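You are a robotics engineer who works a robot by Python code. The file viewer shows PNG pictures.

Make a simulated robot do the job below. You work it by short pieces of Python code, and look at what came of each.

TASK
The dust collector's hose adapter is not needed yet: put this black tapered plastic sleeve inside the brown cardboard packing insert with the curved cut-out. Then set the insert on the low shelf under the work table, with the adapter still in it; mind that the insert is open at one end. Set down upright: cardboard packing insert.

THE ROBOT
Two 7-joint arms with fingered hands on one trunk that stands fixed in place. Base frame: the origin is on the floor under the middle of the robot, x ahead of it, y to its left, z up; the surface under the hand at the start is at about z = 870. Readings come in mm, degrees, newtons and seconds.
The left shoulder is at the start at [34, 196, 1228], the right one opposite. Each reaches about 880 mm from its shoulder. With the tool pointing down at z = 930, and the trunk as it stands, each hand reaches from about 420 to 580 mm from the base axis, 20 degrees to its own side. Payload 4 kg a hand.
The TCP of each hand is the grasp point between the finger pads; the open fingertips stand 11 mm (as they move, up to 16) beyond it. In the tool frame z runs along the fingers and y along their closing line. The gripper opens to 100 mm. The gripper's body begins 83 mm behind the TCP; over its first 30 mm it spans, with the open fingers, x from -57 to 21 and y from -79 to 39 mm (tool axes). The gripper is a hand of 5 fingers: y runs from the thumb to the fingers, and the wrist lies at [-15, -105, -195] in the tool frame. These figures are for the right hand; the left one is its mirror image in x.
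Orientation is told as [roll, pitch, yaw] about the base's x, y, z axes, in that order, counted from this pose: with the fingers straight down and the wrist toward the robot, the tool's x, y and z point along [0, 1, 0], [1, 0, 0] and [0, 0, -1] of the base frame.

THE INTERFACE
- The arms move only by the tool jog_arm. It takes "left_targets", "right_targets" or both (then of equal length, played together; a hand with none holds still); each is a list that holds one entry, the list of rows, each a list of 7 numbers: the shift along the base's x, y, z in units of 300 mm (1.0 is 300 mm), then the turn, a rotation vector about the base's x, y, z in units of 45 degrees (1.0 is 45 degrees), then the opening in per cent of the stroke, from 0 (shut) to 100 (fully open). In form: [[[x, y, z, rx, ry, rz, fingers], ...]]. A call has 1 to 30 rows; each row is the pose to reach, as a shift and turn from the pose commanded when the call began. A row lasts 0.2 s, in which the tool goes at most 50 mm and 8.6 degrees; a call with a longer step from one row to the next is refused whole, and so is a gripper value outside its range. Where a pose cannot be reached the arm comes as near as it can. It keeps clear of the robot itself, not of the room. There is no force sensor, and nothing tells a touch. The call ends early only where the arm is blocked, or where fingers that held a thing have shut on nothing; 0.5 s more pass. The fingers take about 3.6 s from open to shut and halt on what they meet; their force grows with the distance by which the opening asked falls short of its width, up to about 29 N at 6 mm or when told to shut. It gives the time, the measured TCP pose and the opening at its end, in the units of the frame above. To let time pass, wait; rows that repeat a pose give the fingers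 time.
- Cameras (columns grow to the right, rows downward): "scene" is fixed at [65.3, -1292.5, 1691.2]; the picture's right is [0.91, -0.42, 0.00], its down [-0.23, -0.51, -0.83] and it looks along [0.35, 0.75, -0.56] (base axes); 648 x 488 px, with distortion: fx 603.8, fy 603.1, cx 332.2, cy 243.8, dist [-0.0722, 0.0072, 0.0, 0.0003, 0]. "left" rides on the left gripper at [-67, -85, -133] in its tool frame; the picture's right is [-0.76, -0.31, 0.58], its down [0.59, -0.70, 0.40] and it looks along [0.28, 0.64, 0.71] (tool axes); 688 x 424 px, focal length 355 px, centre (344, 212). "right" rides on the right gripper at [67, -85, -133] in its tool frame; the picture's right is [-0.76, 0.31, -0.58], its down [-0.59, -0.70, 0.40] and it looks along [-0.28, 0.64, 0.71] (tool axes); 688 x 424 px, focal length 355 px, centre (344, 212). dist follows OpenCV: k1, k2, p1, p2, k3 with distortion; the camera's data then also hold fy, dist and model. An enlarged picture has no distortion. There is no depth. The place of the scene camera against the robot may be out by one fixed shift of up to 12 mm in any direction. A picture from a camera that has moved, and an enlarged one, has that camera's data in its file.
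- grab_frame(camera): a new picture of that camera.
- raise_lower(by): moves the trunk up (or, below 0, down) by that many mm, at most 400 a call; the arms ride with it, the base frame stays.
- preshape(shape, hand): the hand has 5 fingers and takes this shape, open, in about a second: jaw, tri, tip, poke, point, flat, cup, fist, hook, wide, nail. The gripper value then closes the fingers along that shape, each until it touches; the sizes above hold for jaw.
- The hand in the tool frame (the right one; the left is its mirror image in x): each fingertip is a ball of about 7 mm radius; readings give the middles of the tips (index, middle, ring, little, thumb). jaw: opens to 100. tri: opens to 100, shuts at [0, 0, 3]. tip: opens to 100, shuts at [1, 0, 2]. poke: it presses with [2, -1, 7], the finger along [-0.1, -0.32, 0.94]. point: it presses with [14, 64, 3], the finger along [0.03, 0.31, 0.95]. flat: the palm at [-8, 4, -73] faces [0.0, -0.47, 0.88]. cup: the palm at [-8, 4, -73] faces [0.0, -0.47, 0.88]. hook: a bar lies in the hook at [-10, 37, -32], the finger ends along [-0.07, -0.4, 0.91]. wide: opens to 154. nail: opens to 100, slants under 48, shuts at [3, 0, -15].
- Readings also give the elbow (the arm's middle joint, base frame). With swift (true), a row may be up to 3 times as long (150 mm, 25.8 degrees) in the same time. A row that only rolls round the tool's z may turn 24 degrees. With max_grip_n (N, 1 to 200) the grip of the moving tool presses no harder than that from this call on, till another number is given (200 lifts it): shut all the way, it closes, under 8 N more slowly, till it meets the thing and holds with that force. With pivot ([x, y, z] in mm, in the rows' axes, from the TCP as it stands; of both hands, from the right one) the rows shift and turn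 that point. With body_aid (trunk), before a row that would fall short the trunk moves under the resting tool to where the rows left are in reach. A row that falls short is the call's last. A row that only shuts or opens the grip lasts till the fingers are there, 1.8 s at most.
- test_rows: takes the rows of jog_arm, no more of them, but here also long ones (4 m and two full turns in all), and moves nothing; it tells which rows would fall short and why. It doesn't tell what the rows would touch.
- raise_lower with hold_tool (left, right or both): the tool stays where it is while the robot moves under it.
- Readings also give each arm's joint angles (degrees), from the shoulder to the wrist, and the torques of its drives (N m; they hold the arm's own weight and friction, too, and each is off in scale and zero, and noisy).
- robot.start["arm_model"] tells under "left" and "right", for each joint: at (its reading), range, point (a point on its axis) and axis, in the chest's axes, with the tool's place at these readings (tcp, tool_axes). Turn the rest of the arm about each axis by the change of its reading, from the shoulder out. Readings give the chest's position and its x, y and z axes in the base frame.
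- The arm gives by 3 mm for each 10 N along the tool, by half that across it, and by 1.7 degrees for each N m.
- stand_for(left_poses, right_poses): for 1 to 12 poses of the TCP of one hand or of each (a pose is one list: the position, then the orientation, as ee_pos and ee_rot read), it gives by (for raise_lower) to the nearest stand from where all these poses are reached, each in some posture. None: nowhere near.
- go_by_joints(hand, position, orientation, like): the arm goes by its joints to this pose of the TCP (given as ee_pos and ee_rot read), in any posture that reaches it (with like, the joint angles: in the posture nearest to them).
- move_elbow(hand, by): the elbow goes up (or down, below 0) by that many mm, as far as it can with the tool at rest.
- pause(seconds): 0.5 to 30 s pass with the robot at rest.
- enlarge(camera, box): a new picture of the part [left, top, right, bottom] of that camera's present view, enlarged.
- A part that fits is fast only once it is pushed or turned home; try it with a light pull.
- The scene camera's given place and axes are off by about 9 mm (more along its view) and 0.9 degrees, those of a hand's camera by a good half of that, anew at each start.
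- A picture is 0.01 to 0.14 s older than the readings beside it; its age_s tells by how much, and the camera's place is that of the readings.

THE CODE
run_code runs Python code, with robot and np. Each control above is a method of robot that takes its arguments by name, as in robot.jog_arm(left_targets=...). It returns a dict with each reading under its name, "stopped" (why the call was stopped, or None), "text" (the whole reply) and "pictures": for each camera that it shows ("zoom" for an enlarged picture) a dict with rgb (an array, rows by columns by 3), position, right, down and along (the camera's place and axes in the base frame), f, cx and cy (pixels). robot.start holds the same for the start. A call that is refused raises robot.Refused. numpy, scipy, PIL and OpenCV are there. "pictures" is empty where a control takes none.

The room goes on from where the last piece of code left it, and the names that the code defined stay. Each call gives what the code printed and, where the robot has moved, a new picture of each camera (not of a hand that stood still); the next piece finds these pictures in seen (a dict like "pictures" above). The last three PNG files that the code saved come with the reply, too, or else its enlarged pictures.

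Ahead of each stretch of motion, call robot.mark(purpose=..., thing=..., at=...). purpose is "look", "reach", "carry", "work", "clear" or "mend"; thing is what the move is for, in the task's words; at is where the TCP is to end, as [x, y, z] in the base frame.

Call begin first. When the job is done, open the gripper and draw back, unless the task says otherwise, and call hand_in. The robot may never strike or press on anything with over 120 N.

Request:
begin()

```text
The code runs in /workdir/runs/start0.
time_s: 0.0
left_ee_pos: [592.0, -71.8, 1263.8]
left_ee_rot: [0.0, 0.1, 0.1]
left_width: 99.5
left_shape: jaw
left_fingertips: [[-6.9, 55.3, 0.1], [11.5, 57.3, 4.4], [28.4, 57.8, -0.1], [42.9, 53.3, -20.8], [-0.2, -58.0, 2.8]]
left_joint angles: [90.1, -6.1, -39.1, 72.7, 28.6, -115.2, 44.1]
left_joint torques: [19.87, -2.69, 4.35, 3.04, -0.37, 0.62, -0.26]
left_elbow: [374.8, 139.5, 1237.9]
right_ee_pos: [350.0, -469.9, 1272.3]
right_ee_rot: [0.0, 0.0, -0.1]
right_width: 99.7
right_shape: jaw
right_fingertips: [[6.5, 55.9, 0.6], [-10.7, 57.4, 3.9], [-28.7, 56.4, 0.2], [-42.8, 53.2, -20.6], [-0.7, -58.2, 3.5]]
right_joint angles: [46.0, 120.3, -20.6, 109.8, 115.7, -69.2, 7.7]
right_joint torques: [1.85, 7.72, 5.45, -2.38, -0.03, 0.65, -0.08]
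right_elbow: [-59.6, -498.2, 1364.1]
trunk travel left (down, up): [-426.0, 321.0]
chest position: [13.5, -0.1, 1228.6]
chest axes: [[0.9989, 0.0001, -0.0462], [-0.0001, 1.0, 0.0002], [0.0462, -0.0002, 0.9989]]
at 0 s; pictures: scene, right, left
```

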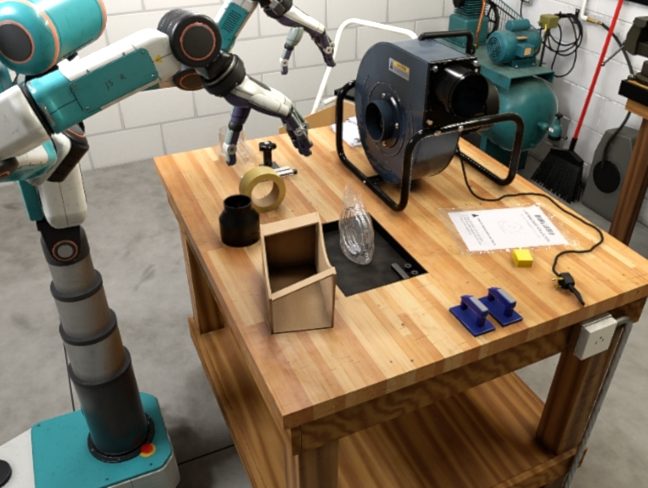

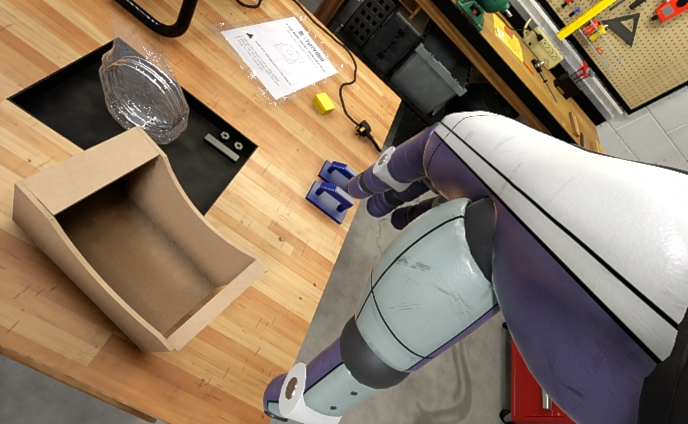

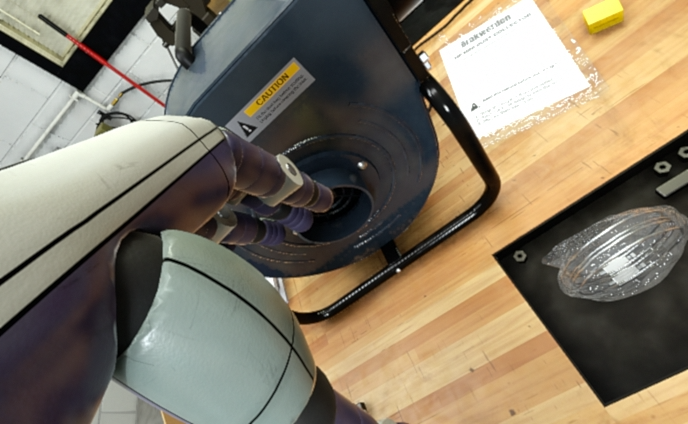

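```python
import json
from PIL import Image
s=robot.start
print(s.keys())
print(json.dumps(s['arm_model'],default=str)[:5000])
for c,p in s['pictures'].items():
    print(c,{k:v for k,v in p.items() if k!='rgb'})
z=robot.enlarge(camera='scene',box=[200,170,380,350])
print(z['text'])
z1=z['pictures']['zoom']
print({k:v for k,v in z1.items() if k!='rgb'}, z1['rgb'].shape)
z=robot.enlarge(camera='right',box=[0,100,300,380])
z2=z['pictures']['zoom']
print({k:v for k,v in z2.items() if k!='rgb'}, z2['rgb'].shape)
z=robot.enlarge(camera='scene',box=[130,200,648,488])
z3=z['pictures']['zoom']
```

```text
dict_keys(['stopped', 'text', 'time_s', 'left_ee_pos', 'left_ee_rot', 'left_width', 'left_shape', 'left_fingertips', 'left_joint angles', 'left_joint torques', 'left_elbow', 'right_ee_pos', 'right_ee_rot', 'right_width', 'right_shape', 'right_fingertips', 'right_joint angles', 'right_joint torques', 'right_elbow', 'trunk travel left (down, up)', 'chest position', 'chest axes', 'pictures', 'arm_model'])
{"left": {"at": [90.08, -6.14, -39.07, 72.71, 28.58, -115.17, 44.14], "range": [[-66.0, 170.0], [-23.0, 147.0], [-147.0, 147.0], [2.0, 144.0], [-164.0, 164.0], [-115.0, 115.0], [-172.0, 172.0]], "point": [[19.5, 125.4, 0.3], [19.5, 196.4, 0.2], [121.9, 185.4, 0.4], [358.7, 140.7, 24.4], [411.5, 79.3, 92.7], [461.0, -56.4, 252.5], [496.1, -56.3, 210.1]], "axis": [[0.0, -1.0, 0.0002], [-0.0017, 0.0002, 1.0], [-0.9943, 0.107, -0.0017], [-0.082, -0.7721, -0.6302], [-0.2299, 0.63, -0.7418], [-0.5358, -0.7182, -0.4439], [-0.6375, -0.0005, 0.7705]], "slides": [false, false, false, false, false, false, false], "tcp": [575.0, -71.3, 62.5], "tool_axes": [[-0.001, 1.0, -0.0001], [0.999, 0.001, 0.0455], [0.0455, -0.0001, -0.999]]}, "right": {"at": [46.03, 120.29, -20.57, 109.79, 115.66, -69.19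, 7.73], "range": [[-66.0, 170.0], [-23.0, 147.0], [-147.0, 147.0], [2.0, 144.0], [-164.0, 164.0], [-115.0, 115.0], [-172.0, 172.0]], "point": [[19.5, -125.0, 0.3], [19.5, -196.0, 0.3], [-17.9, -284.9, 36.4], [-78.7, -497.7, 134.6], [15.2, -511.5, 181.6], [217.6, -484.4, 250.0], [252.7, -484.4, 207.7]], "axis": [[0.0, -1.0, 0.0002], [-0.6941, -0.0001, -0.7199], [-0.3631, -0.8634, 0.3503], [-0.3381, 0.4724, 0.8139], [0.9399, 0.1257, 0.3175], [0.1034, -0.9909, 0.0861], [0.6381, -0.0003, -0.7699]], "slides": [false, false, false, false, false, false, false], "tcp": [331.7, -469.5, 60.1], "tool_axes": [[0.0002, 1.0, -0.0003], [0.9989, -0.0002, 0.0463], [0.0463, -0.0003, -0.9989]]}}
scene {'position': array([   65.3, -1292.5,  1691.2]), 'right': array([ 0.9079, -0.4193,  0.    ]), 'down': array([-0.2335, -0.5057, -0.8305]), 'along': array([ 0.3482,  0.754 , -0.557 ]), 'f': 603.8, 'cx': 332.2, 'cy': 243.8, 'fy': 603.1, 'dist': array([-0.0722,  0.0072,  0.    ,  0.0003,  0.    ]), 'model': 'radial', 'age_s': 0.075}
right {'position': array([ 264.4, -402.5, 1407.4]), 'right': array([ 0.307 , -0.7575,  0.5761]), 'down': array([-0.703 , -0.5886, -0.3993]), 'along': array([ 0.6416, -0.2824, -0.7132]), 'f': 355.4, 'cx': 344.0, 'cy': 212.0, 'age_s': 0.034}
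left {'position': array([ 507.5, -138.8, 1397.2]), 'right': array([-0.3066, -0.757 , -0.5771]), 'down': array([-0.704 ,  0.5884, -0.3977]), 'along': array([ 0.6405,  0.2842, -0.7134]), 'f': 355.4, 'cx': 344.0, 'cy': 212.0, 'age_s': 0.016}
2.69 times; it has an f, cx and cy of its own
{'position': array([   65.3, -1292.5,  1691.2]), 'right': array([ 0.9079, -0.4193,  0.    ]), 'down': array([-0.2335, -0.5057, -0.8305]), 'along': array([ 0.3482,  0.754 , -0.557 ]), 'f': 1625.0, 'cx': 438.4, 'cy': 199.8, 'age_s': 0.075} (488, 648, 3)
{'position': array([ 264.4, -402.5, 1407.4]), 'right': array([ 0.307 , -0.7575,  0.5761]), 'down': array([-0.703 , -0.5886, -0.3993]), 'along': array([ 0.6416, -0.2824, -0.7132]), 'f': 538.1, 'cx': 520.9, 'cy': 169.6, 'age_s': 0.034} (424, 688, 3)
at 0 s; pictures: 002_zoom.png, 003_zoom.png, 004_zoom.png
```

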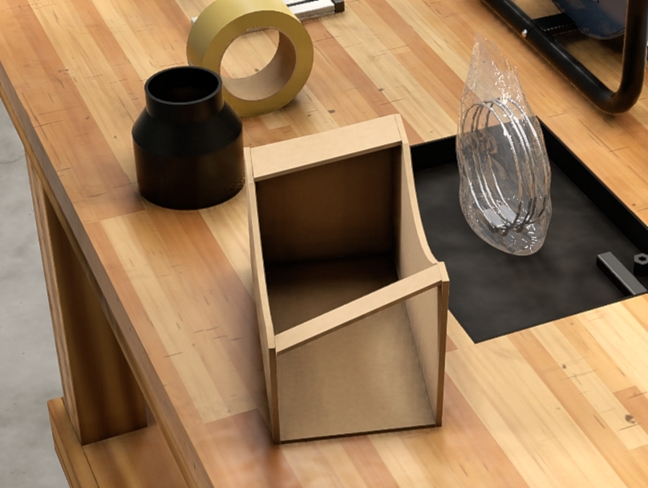

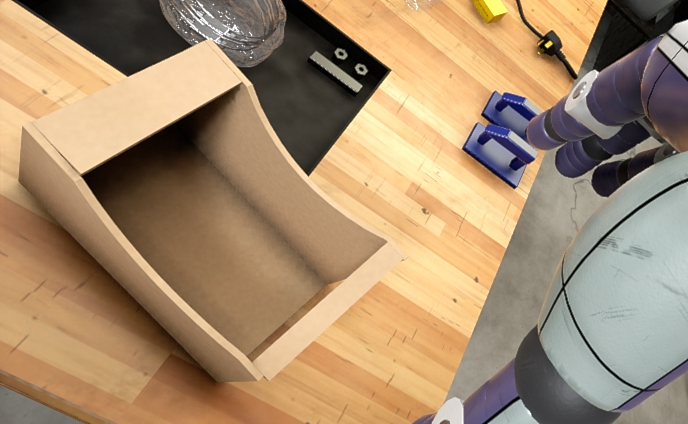

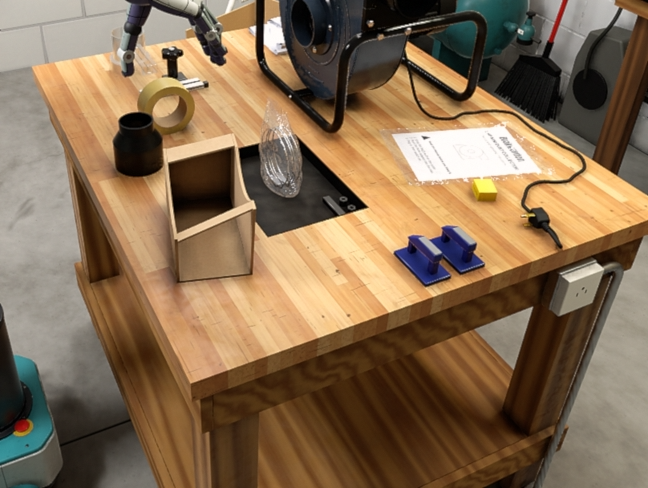

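```python
import cv2
from scipy.spatial.transform import Rotation as Rot
def ray(p,u,v):
    if 'dist' in p and p.get('dist') is not None:
        K=np.array([[p['f'],0,p['cx']],[0,p.get('fy',p['f']),p['cy']],[0,0,1]])
        x,y=cv2.undistortPoints(np.array([[[u,v]]],float),K,np.array(p['dist']))[0,0]
    else:
        x=(u-p['cx'])/p['f'];y=(v-p['cy'])/p['f']
    d=np.array(p['along'])+x*np.array(p['right'])+y*np.array(p['down'])
    return np.array(p['position'],float),d/np.linalg.norm(d)
def onz(p,u,v,z):
    o,d=ray(p,u,v);return o+d*(z-o[2])/d[2]
def onpl(p,u,v,ax,z):
    o,d=ray(p,u,v);return o+d*(z-o[ax])/d[ax]
def tri(*obs):
    A=np.zeros((3,3));b=np.zeros(3);R=[]
    for p,u,v in obs:
        o,d=ray(p,u,v);M=np.eye(3)-np.outer(d,d);A+=M;b+=M@o;R.append((o,M))
    X=np.linalg.solve(A,b)
    return X.round(1),[round(float(np.linalg.norm(M@(X-o))),1) for o,M in R]
def proj(p,X):
    X=np.atleast_2d(np.array(X,float))-np.array(p['position'])
    zz=X@np.array(p['along']);x=X@np.array(p['right'])/zz;y=X@np.array(p['down'])/zz
    if p.get('dist') is not None:
        k1,k2,p1,p2,k3=p['dist'];r=x*x+y*y;g=1+k1*r+k2*r*r+k3*r**3
        x,y=x*g+2*p1*x*y+p2*(r+2*x*x),y*g+p1*(r+2*y*y)+2*p2*x*y
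    return np.stack([p['cx']+p['f']*x,p['cy']+p.get('fy',p['f'])*y],1)
def zoom(c,box):
    return robot.enlarge(camera=c,box=box)['pictures']['zoom']
def save(p,name,sc=2,gam=1.0,pts=None,lines=None):
    im=p['rgb'].astype(np.float32)/255
    im=(255*im**gam).astype(np.uint8)
    im=cv2.resize(im,None,fx=sc,fy=sc,interpolation=cv2.INTER_CUBIC)
    f=lambda q:(int(round((q[0]+.5)*sc-.5)),int(round((q[1]+.5)*sc-.5)))
    if pts is not None:
        for q in proj(p,pts): cv2.circle(im,f(q),2,(0,255,0),-1)
    if lines is not None:
        for L in lines:
            Q=proj(p,L)
            for a,b in zip(Q[:-1],Q[1:]): cv2.line(im,f(a),f(b),(0,255,0),1)
    Image.fromarray(im).save(name)
np.set_printoptions(suppress=True,precision=1,linewidth=150)
S0=s['pictures']['scene'];R0=s['pictures']['right'];L0=s['pictures']['left']
za=zoom('scene',[240,205,360,340]); save(za,'a.png')
save(z2,'b.png')
zc=zoom('scene',[200,180,290,255]); save(zc,'c.png',2,0.6)
```

```text
at 0 s; pictures: a.png, b.png, c.png
```

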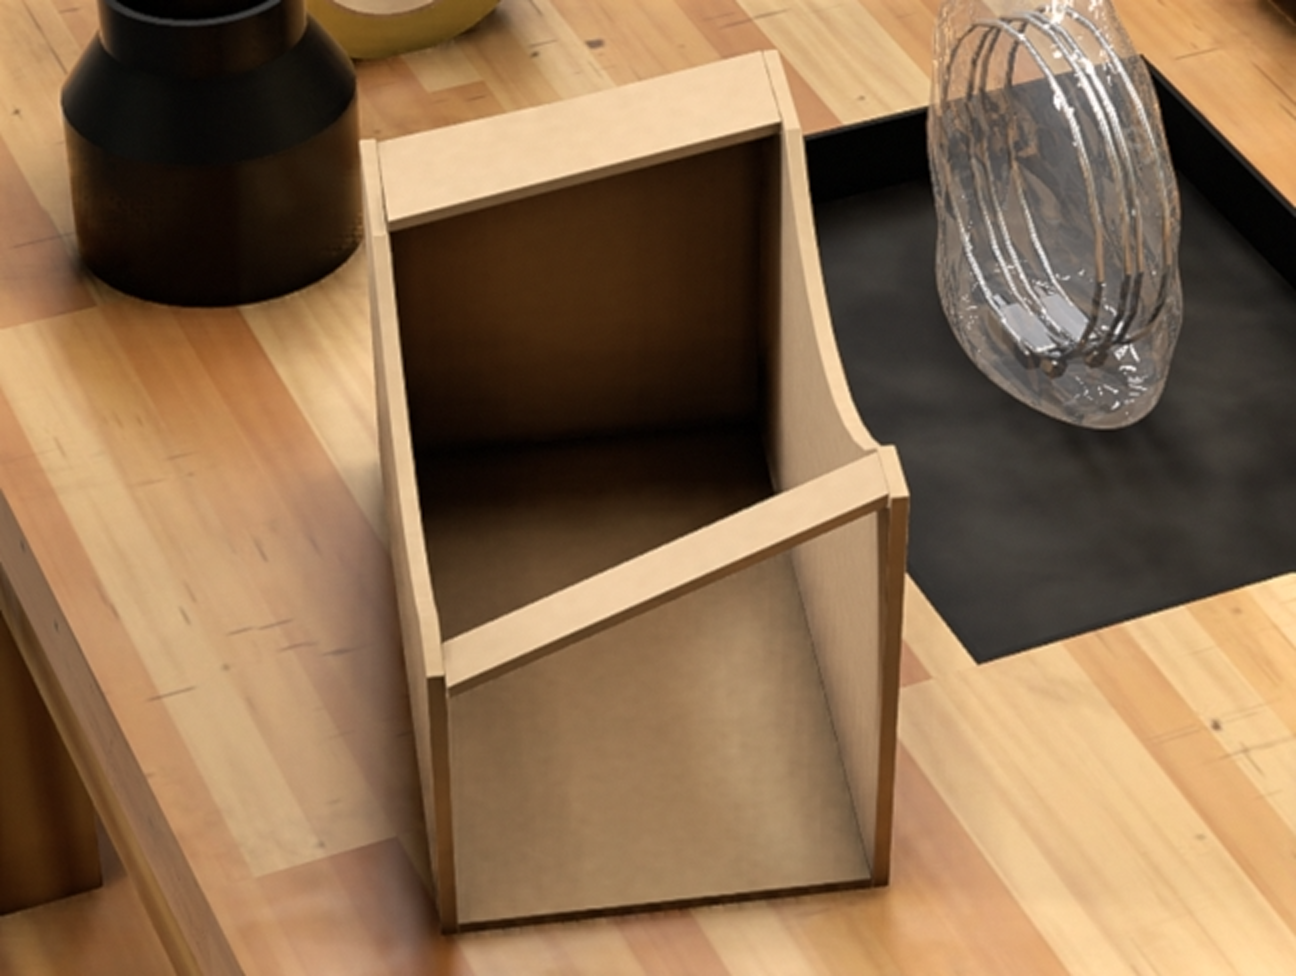

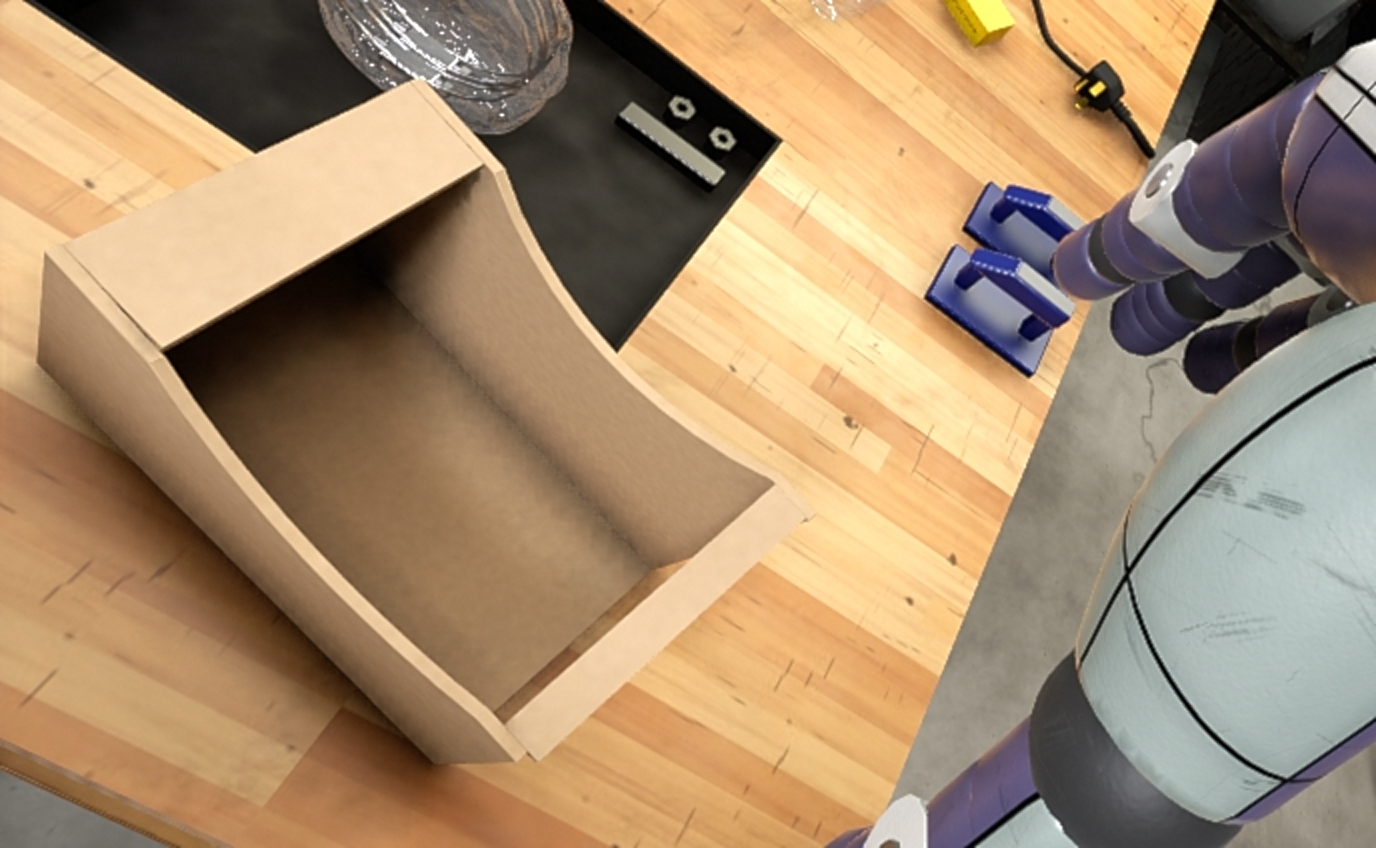

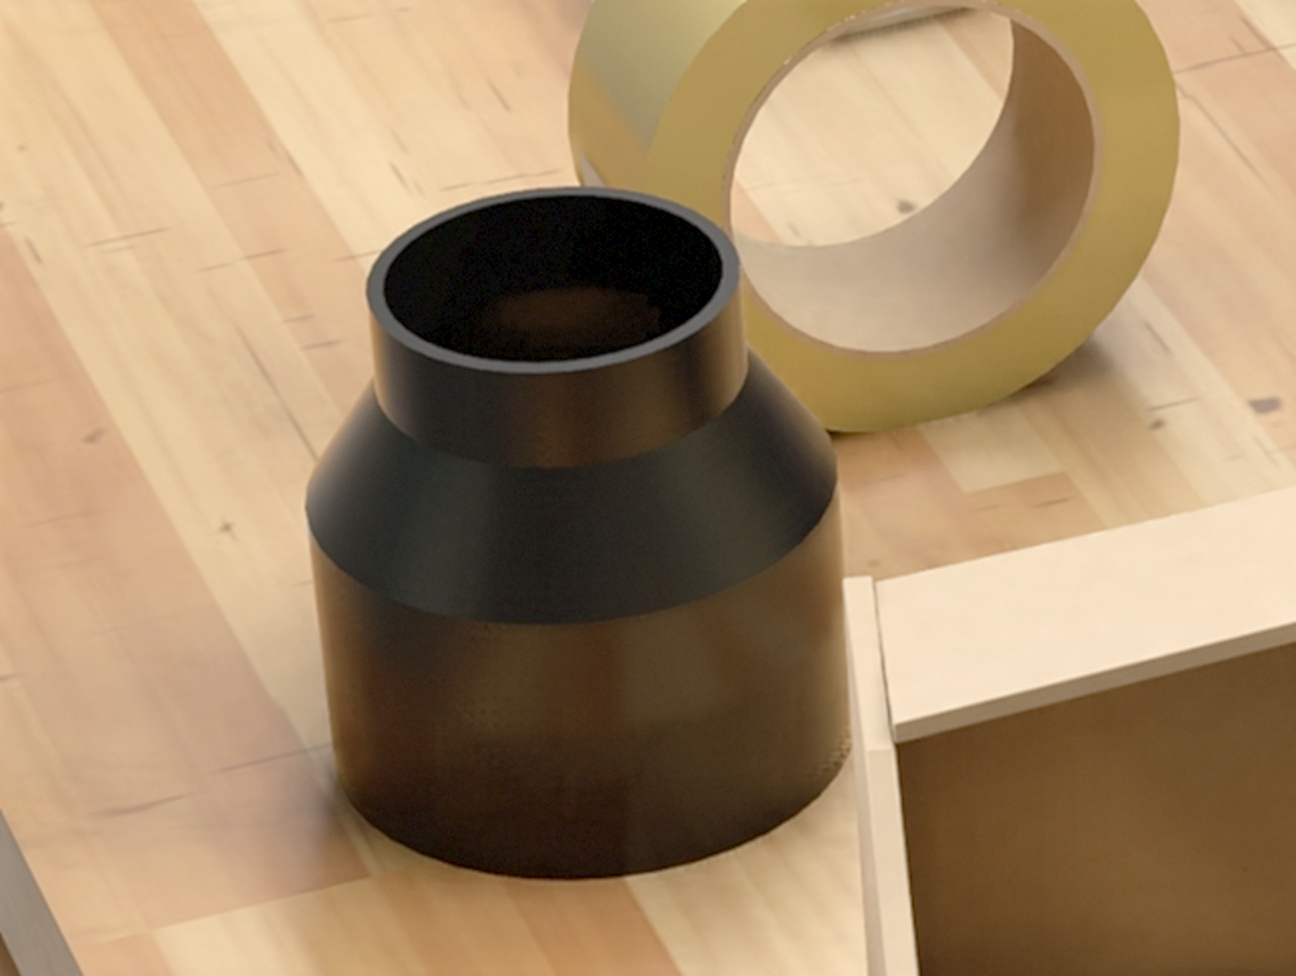

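```python
h=lambda u:(u+.5)/2-.5
P={'A':((360,141),(46,250)),'B':((777,50),(421,79)),'C':((388,221),(163,348)),'D':((780,121),(484,164)),'E':((909,497),(815,516)),'F':((427,677),(516,761)),'G':((442,934),(436,764)),'H':((871,880),(650,568)),'I':((877,451),(777,484)),'J':((443,642),(503,722))}
for k,(a,b) in P.items():
    print(k,tri((za,h(a[0]),h(a[1])),(z2,h(b[0]),h(b[1]))))
print('tray',tri((S0,428,272),(z2,h(781),h(140))))
print('tray2',tri((R0,7,99),(L0,493,254)))
print('bottom A',onz(z2,h(38),h(360),870))
for n,(u,v) in {'near corner':(283,417),'far-left':(154,158),'right':(647,287)}.items(): print(n,onz(S0,u,v,870))
print('edge in R',onz(z2,h(0),h(738),870),onz(z2,h(225),h(847),870), onz(z2,h(893),h(795),870),onz(z2,h(1210),h(5),870))
zd=zoom('scene',[160,230,400,488]); save(zd,'a.png',2,0.6)
ze=zoom('scene',[400,300,648,488]); save(ze,'b.png',2,0.6)
zf=zoom('scene',[130,130,290,350]); save(zf,'c.png',2,0.6)
```

```text
A (array([ 386.8, -253.9, 1022. ]), [9.3, 9.3])
B (array([ 500.1, -289.7, 1044.2]), [6.0, 6.0])
C (array([ 381.1, -293.6, 1019. ]), [9.0, 9.0])
D (array([ 486.7, -323.6, 1042.5]), [6.6, 6.6])
E (array([ 448.6, -492.2, 1034.3]), [6.4, 6.4])
F (array([ 334.1, -453.2,  985.3]), [9.6, 9.6])
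G (array([ 338. , -439.4,  883.6]), [10.3, 10.3])
H (array([ 451.4, -469.2,  886.5]), [9.1, 9.1])
I (array([ 449.1, -472.9, 1036.3]), [7.0, 7.0])
J (array([ 342.4, -442.3,  986.2]), [9.5, 9.5])
tray (array([ 720. , -395.8,  890.1]), [5.7, 5.7])
tray2 (array([ 629.1, -108.8,  885.3]), [90.4, 90.4])
bottom A [ 410.4 -226.   870. ]
near corner [ 277.8 -630.8  870. ]
far-left [274.5 491.4 870. ]
right [1147.5 -635.7  870. ]
edge in R [ 296.2 -314.1  870. ] [ 295.3 -396.3  870. ] [ 432.9 -640.6  870. ] [1241.9 -636.5  870. ]
at 0 s; pictures: a.png, b.png, c.png
```

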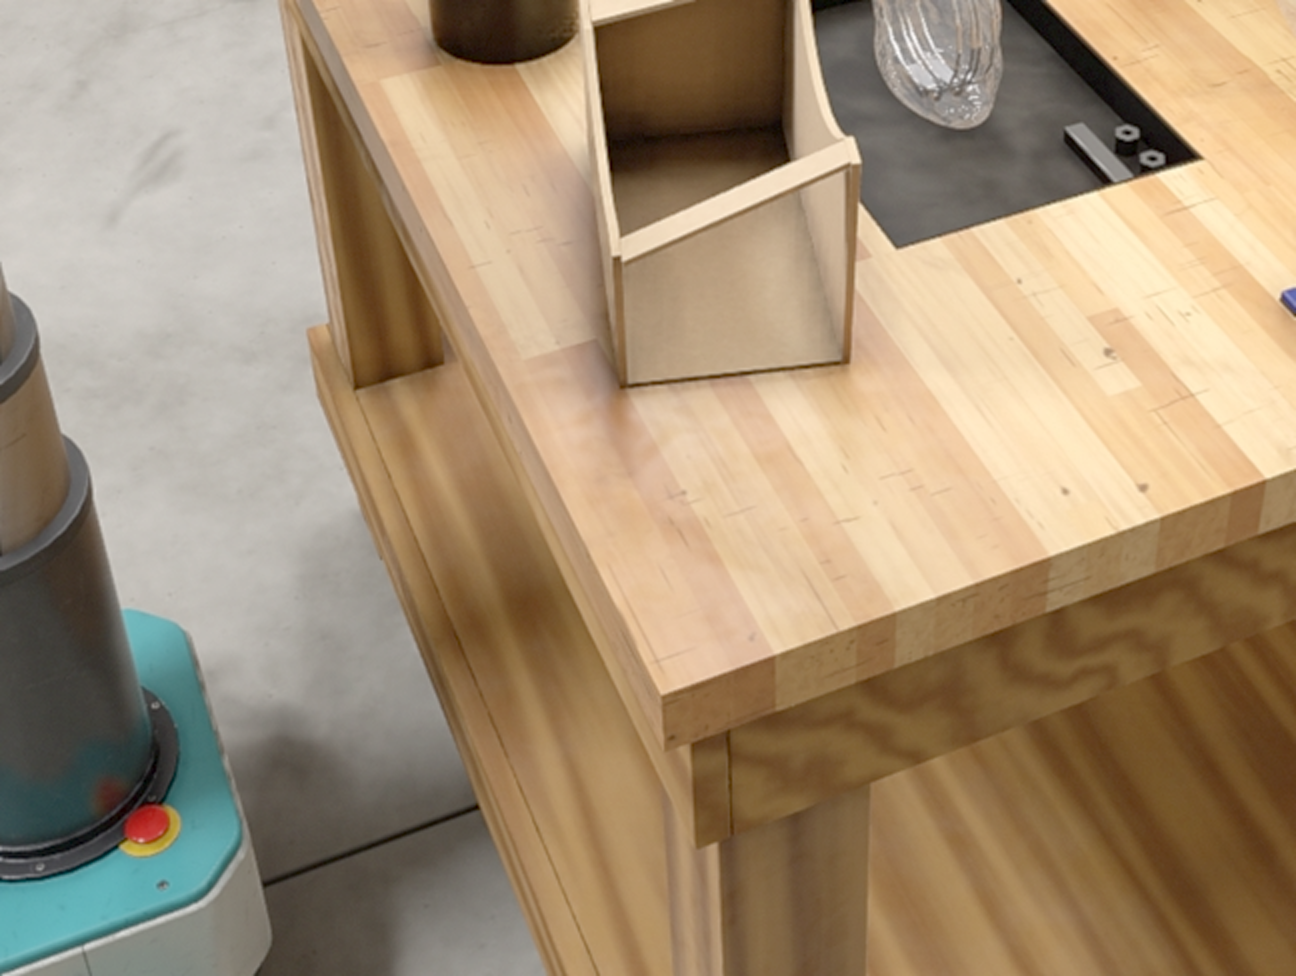

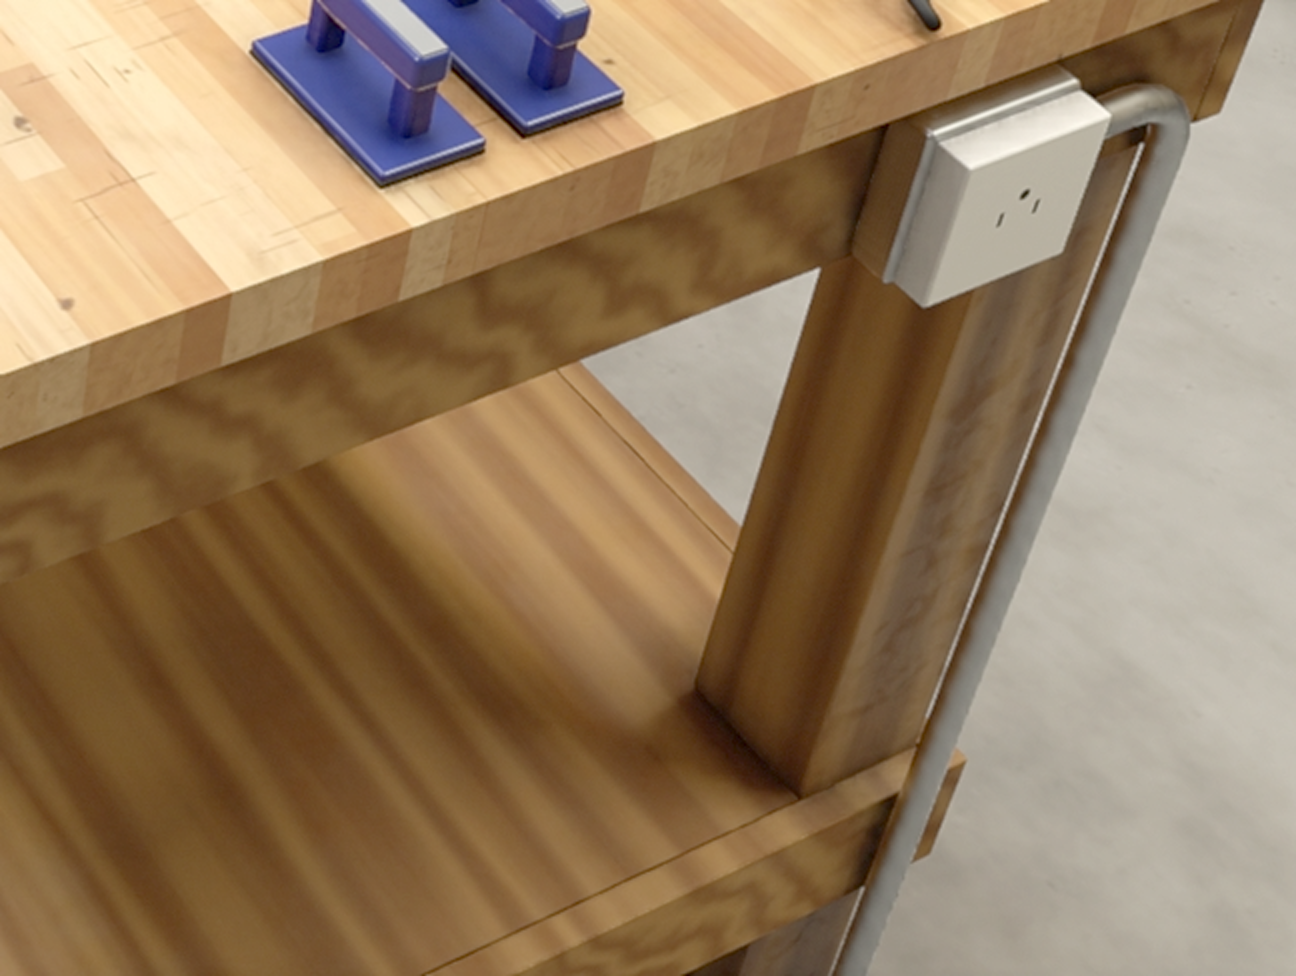

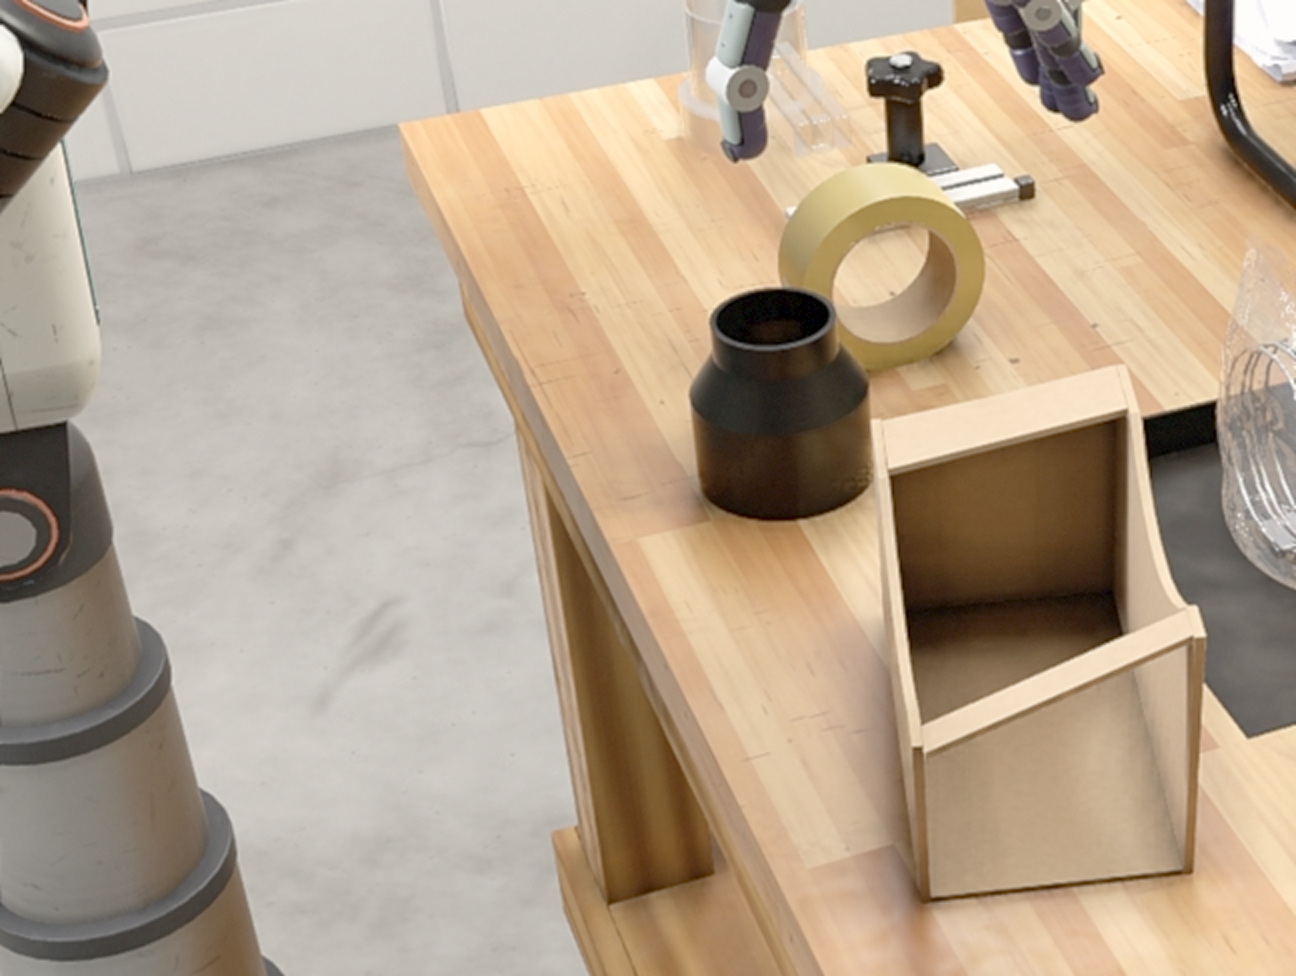

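```python
R_DOWN=np.array([[0,1,0],[1,0,0],[0,0,-1]],float).T
def Rof(rpy): return Rot.from_euler('xyz',rpy,degrees=True).as_matrix()@R_DOWN
def rpyof(R): return Rot.from_matrix(R@R_DOWN.T).as_euler('xyz',degrees=True)
def tips(r,hand): return np.array(r[hand+'_ee_pos'])+np.array(r[hand+'_fingertips'])@Rof(r[hand+'_ee_rot']).T
tR=tips(s,'right');tL=tips(s,'left')
print(tR,tL)
zg=zoom('scene',[215,105,325,180]); save(zg,'a.png',2,0.7,pts=tR)
zh=zoom('scene',[260,20,360,95]); save(zh,'b.png',2,0.7,pts=tL)
save(R0,'c.png',2,0.8,pts=tR)
print(proj(zg,tR)*2+.5,proj(zh,tL)*2+.5,proj(R0,tR)*2+.5)
```

```text
[[ 405.9 -463.5 1271.7]
 [ 407.4 -480.7 1268.4]
 [ 406.3 -498.7 1272.1]
 [ 403.1 -512.8 1292.9]
 [ 291.8 -470.5 1268.8]] [[ 647.3  -78.6 1263.6]
 [ 649.3  -60.2 1259.3]
 [ 649.8  -43.3 1263.8]
 [ 645.3  -28.8 1284.5]
 [ 534.   -72.1 1261.1]]
[[1103.8  593.7]
 [1163.2  662.8]
 [1208.7  692.3]
 [1227.1  595.9]
 [ 329.3  789.7]] [[1043.   645.2]
 [1008.6  638.2]
 [ 971.3  586.5]
 [ 915.1  452.9]
 [ 435.3  735.4]] [[728.3 391.9]
 [765.4 427.9]
 [815.9 460.4]
 [900.4 470.7]
 [584.1 823.3]]
at 0 s; pictures: a.png, b.png, c.png
```

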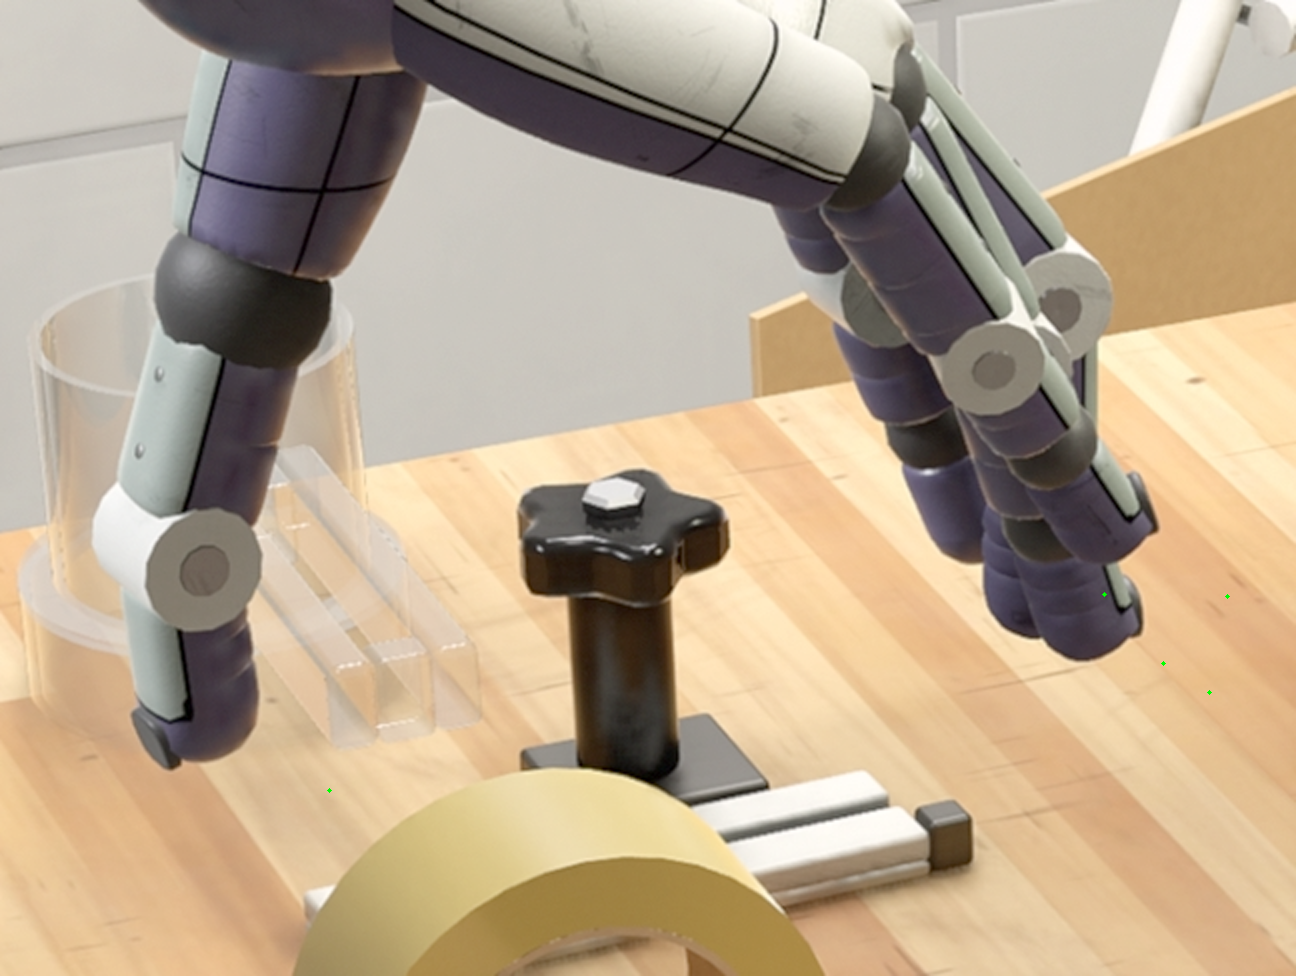

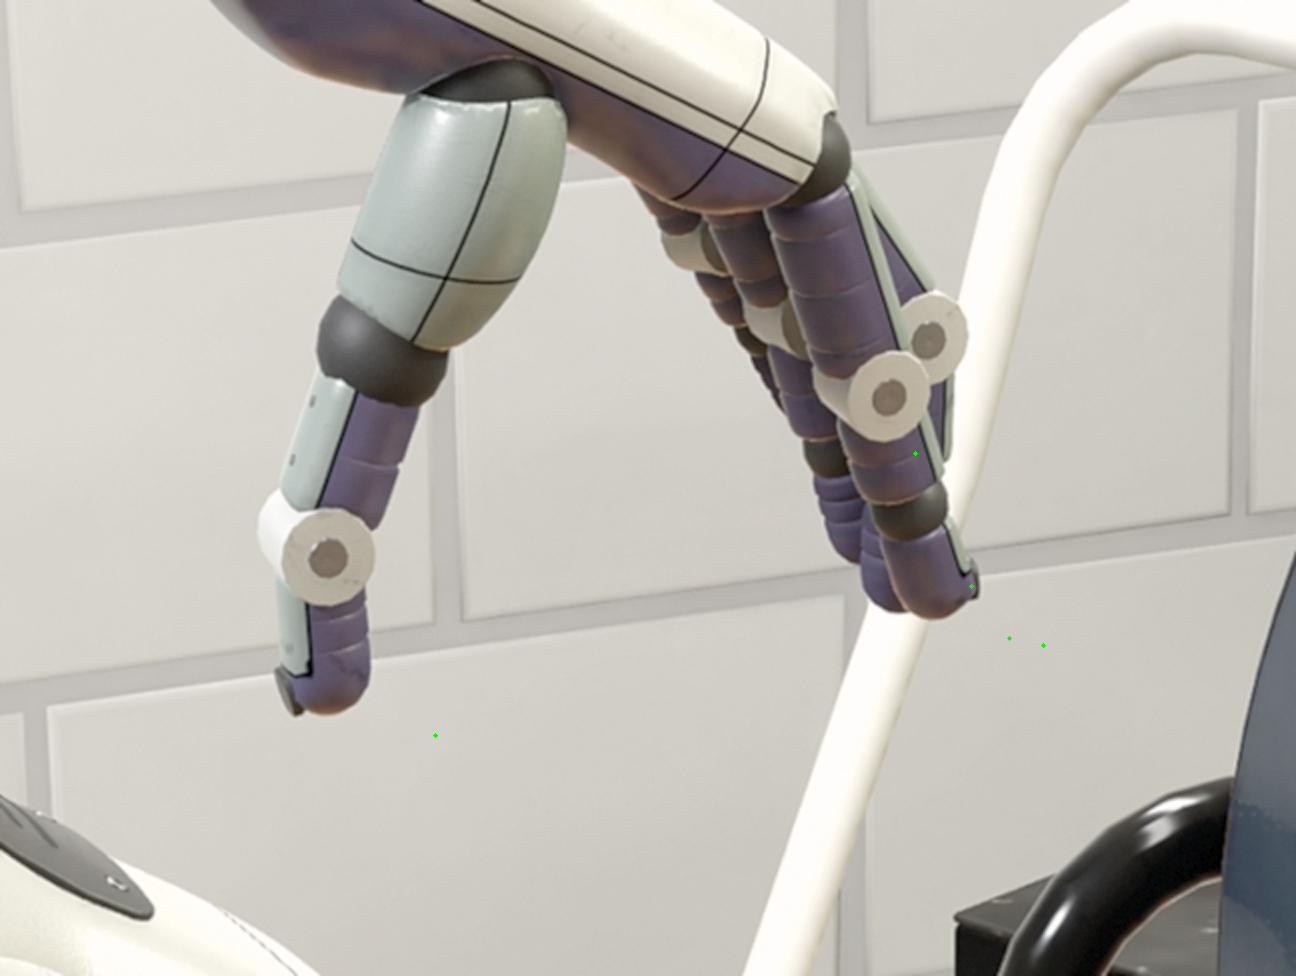

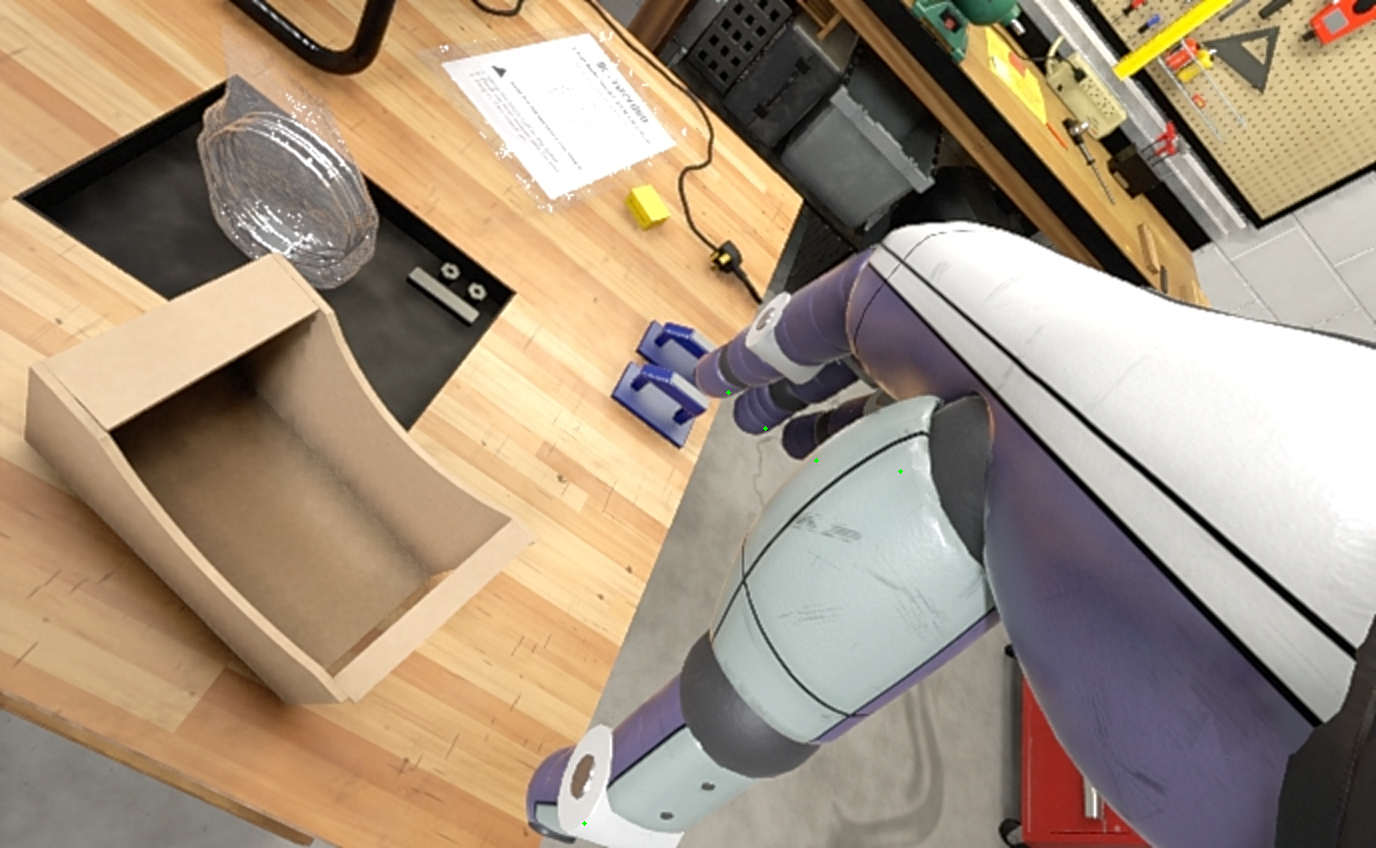

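```python
def tiles(c,box,nx,ny):
    l,t,r,b=box;out=[]
    for i in range(nx):
        for j in range(ny):
            out.append(zoom(c,[int(l+(r-l)*i/nx),int(t+(b-t)*j/ny),int(l+(r-l)*(i+1)/nx),int(t+(b-t)*(j+1)/ny)]))
    return out
TS=tiles('scene',[150,140,648,430],3,3);TR=tiles('right',[0,0,420,424],2,3);TL=tiles('left',[280,0,688,424],2,3)
xs=np.arange(250,1200,1.0);ys=np.arange(-680,300,1.0)
def ortho(T,z=870,xs=xs,ys=ys):
    X,Y=np.meshgrid(xs,ys);Pn=np.stack([X.ravel(),Y.ravel(),np.full(X.size,z)],1)
    out=np.zeros(X.shape+(3,),np.uint8)
    for p in T:
        q=proj(p,Pn).reshape(X.shape+(2,)).astype(np.float32)
        H,W=p['rgb'].shape[:2]
        fr=((Pn-p['position'])@p['along']>0).reshape(X.shape)
        m=(q[...,0]>=0)&(q[...,0]<=W-1)&(q[...,1]>=0)&(q[...,1]<=H-1)&fr
        im=cv2.remap(p['rgb'],q[...,0],q[...,1],cv2.INTER_LINEAR);out[m]=im[m]
    return out
oS,oR,oL=ortho(TS),ortho(TR),ortho(TL)
Image.fromarray(oS).save('a.png');Image.fromarray(oR).save('b.png');Image.fromarray(oL).save('c.png')
```

```text
at 0 s; pictures: a.png, b.png, c.png
```

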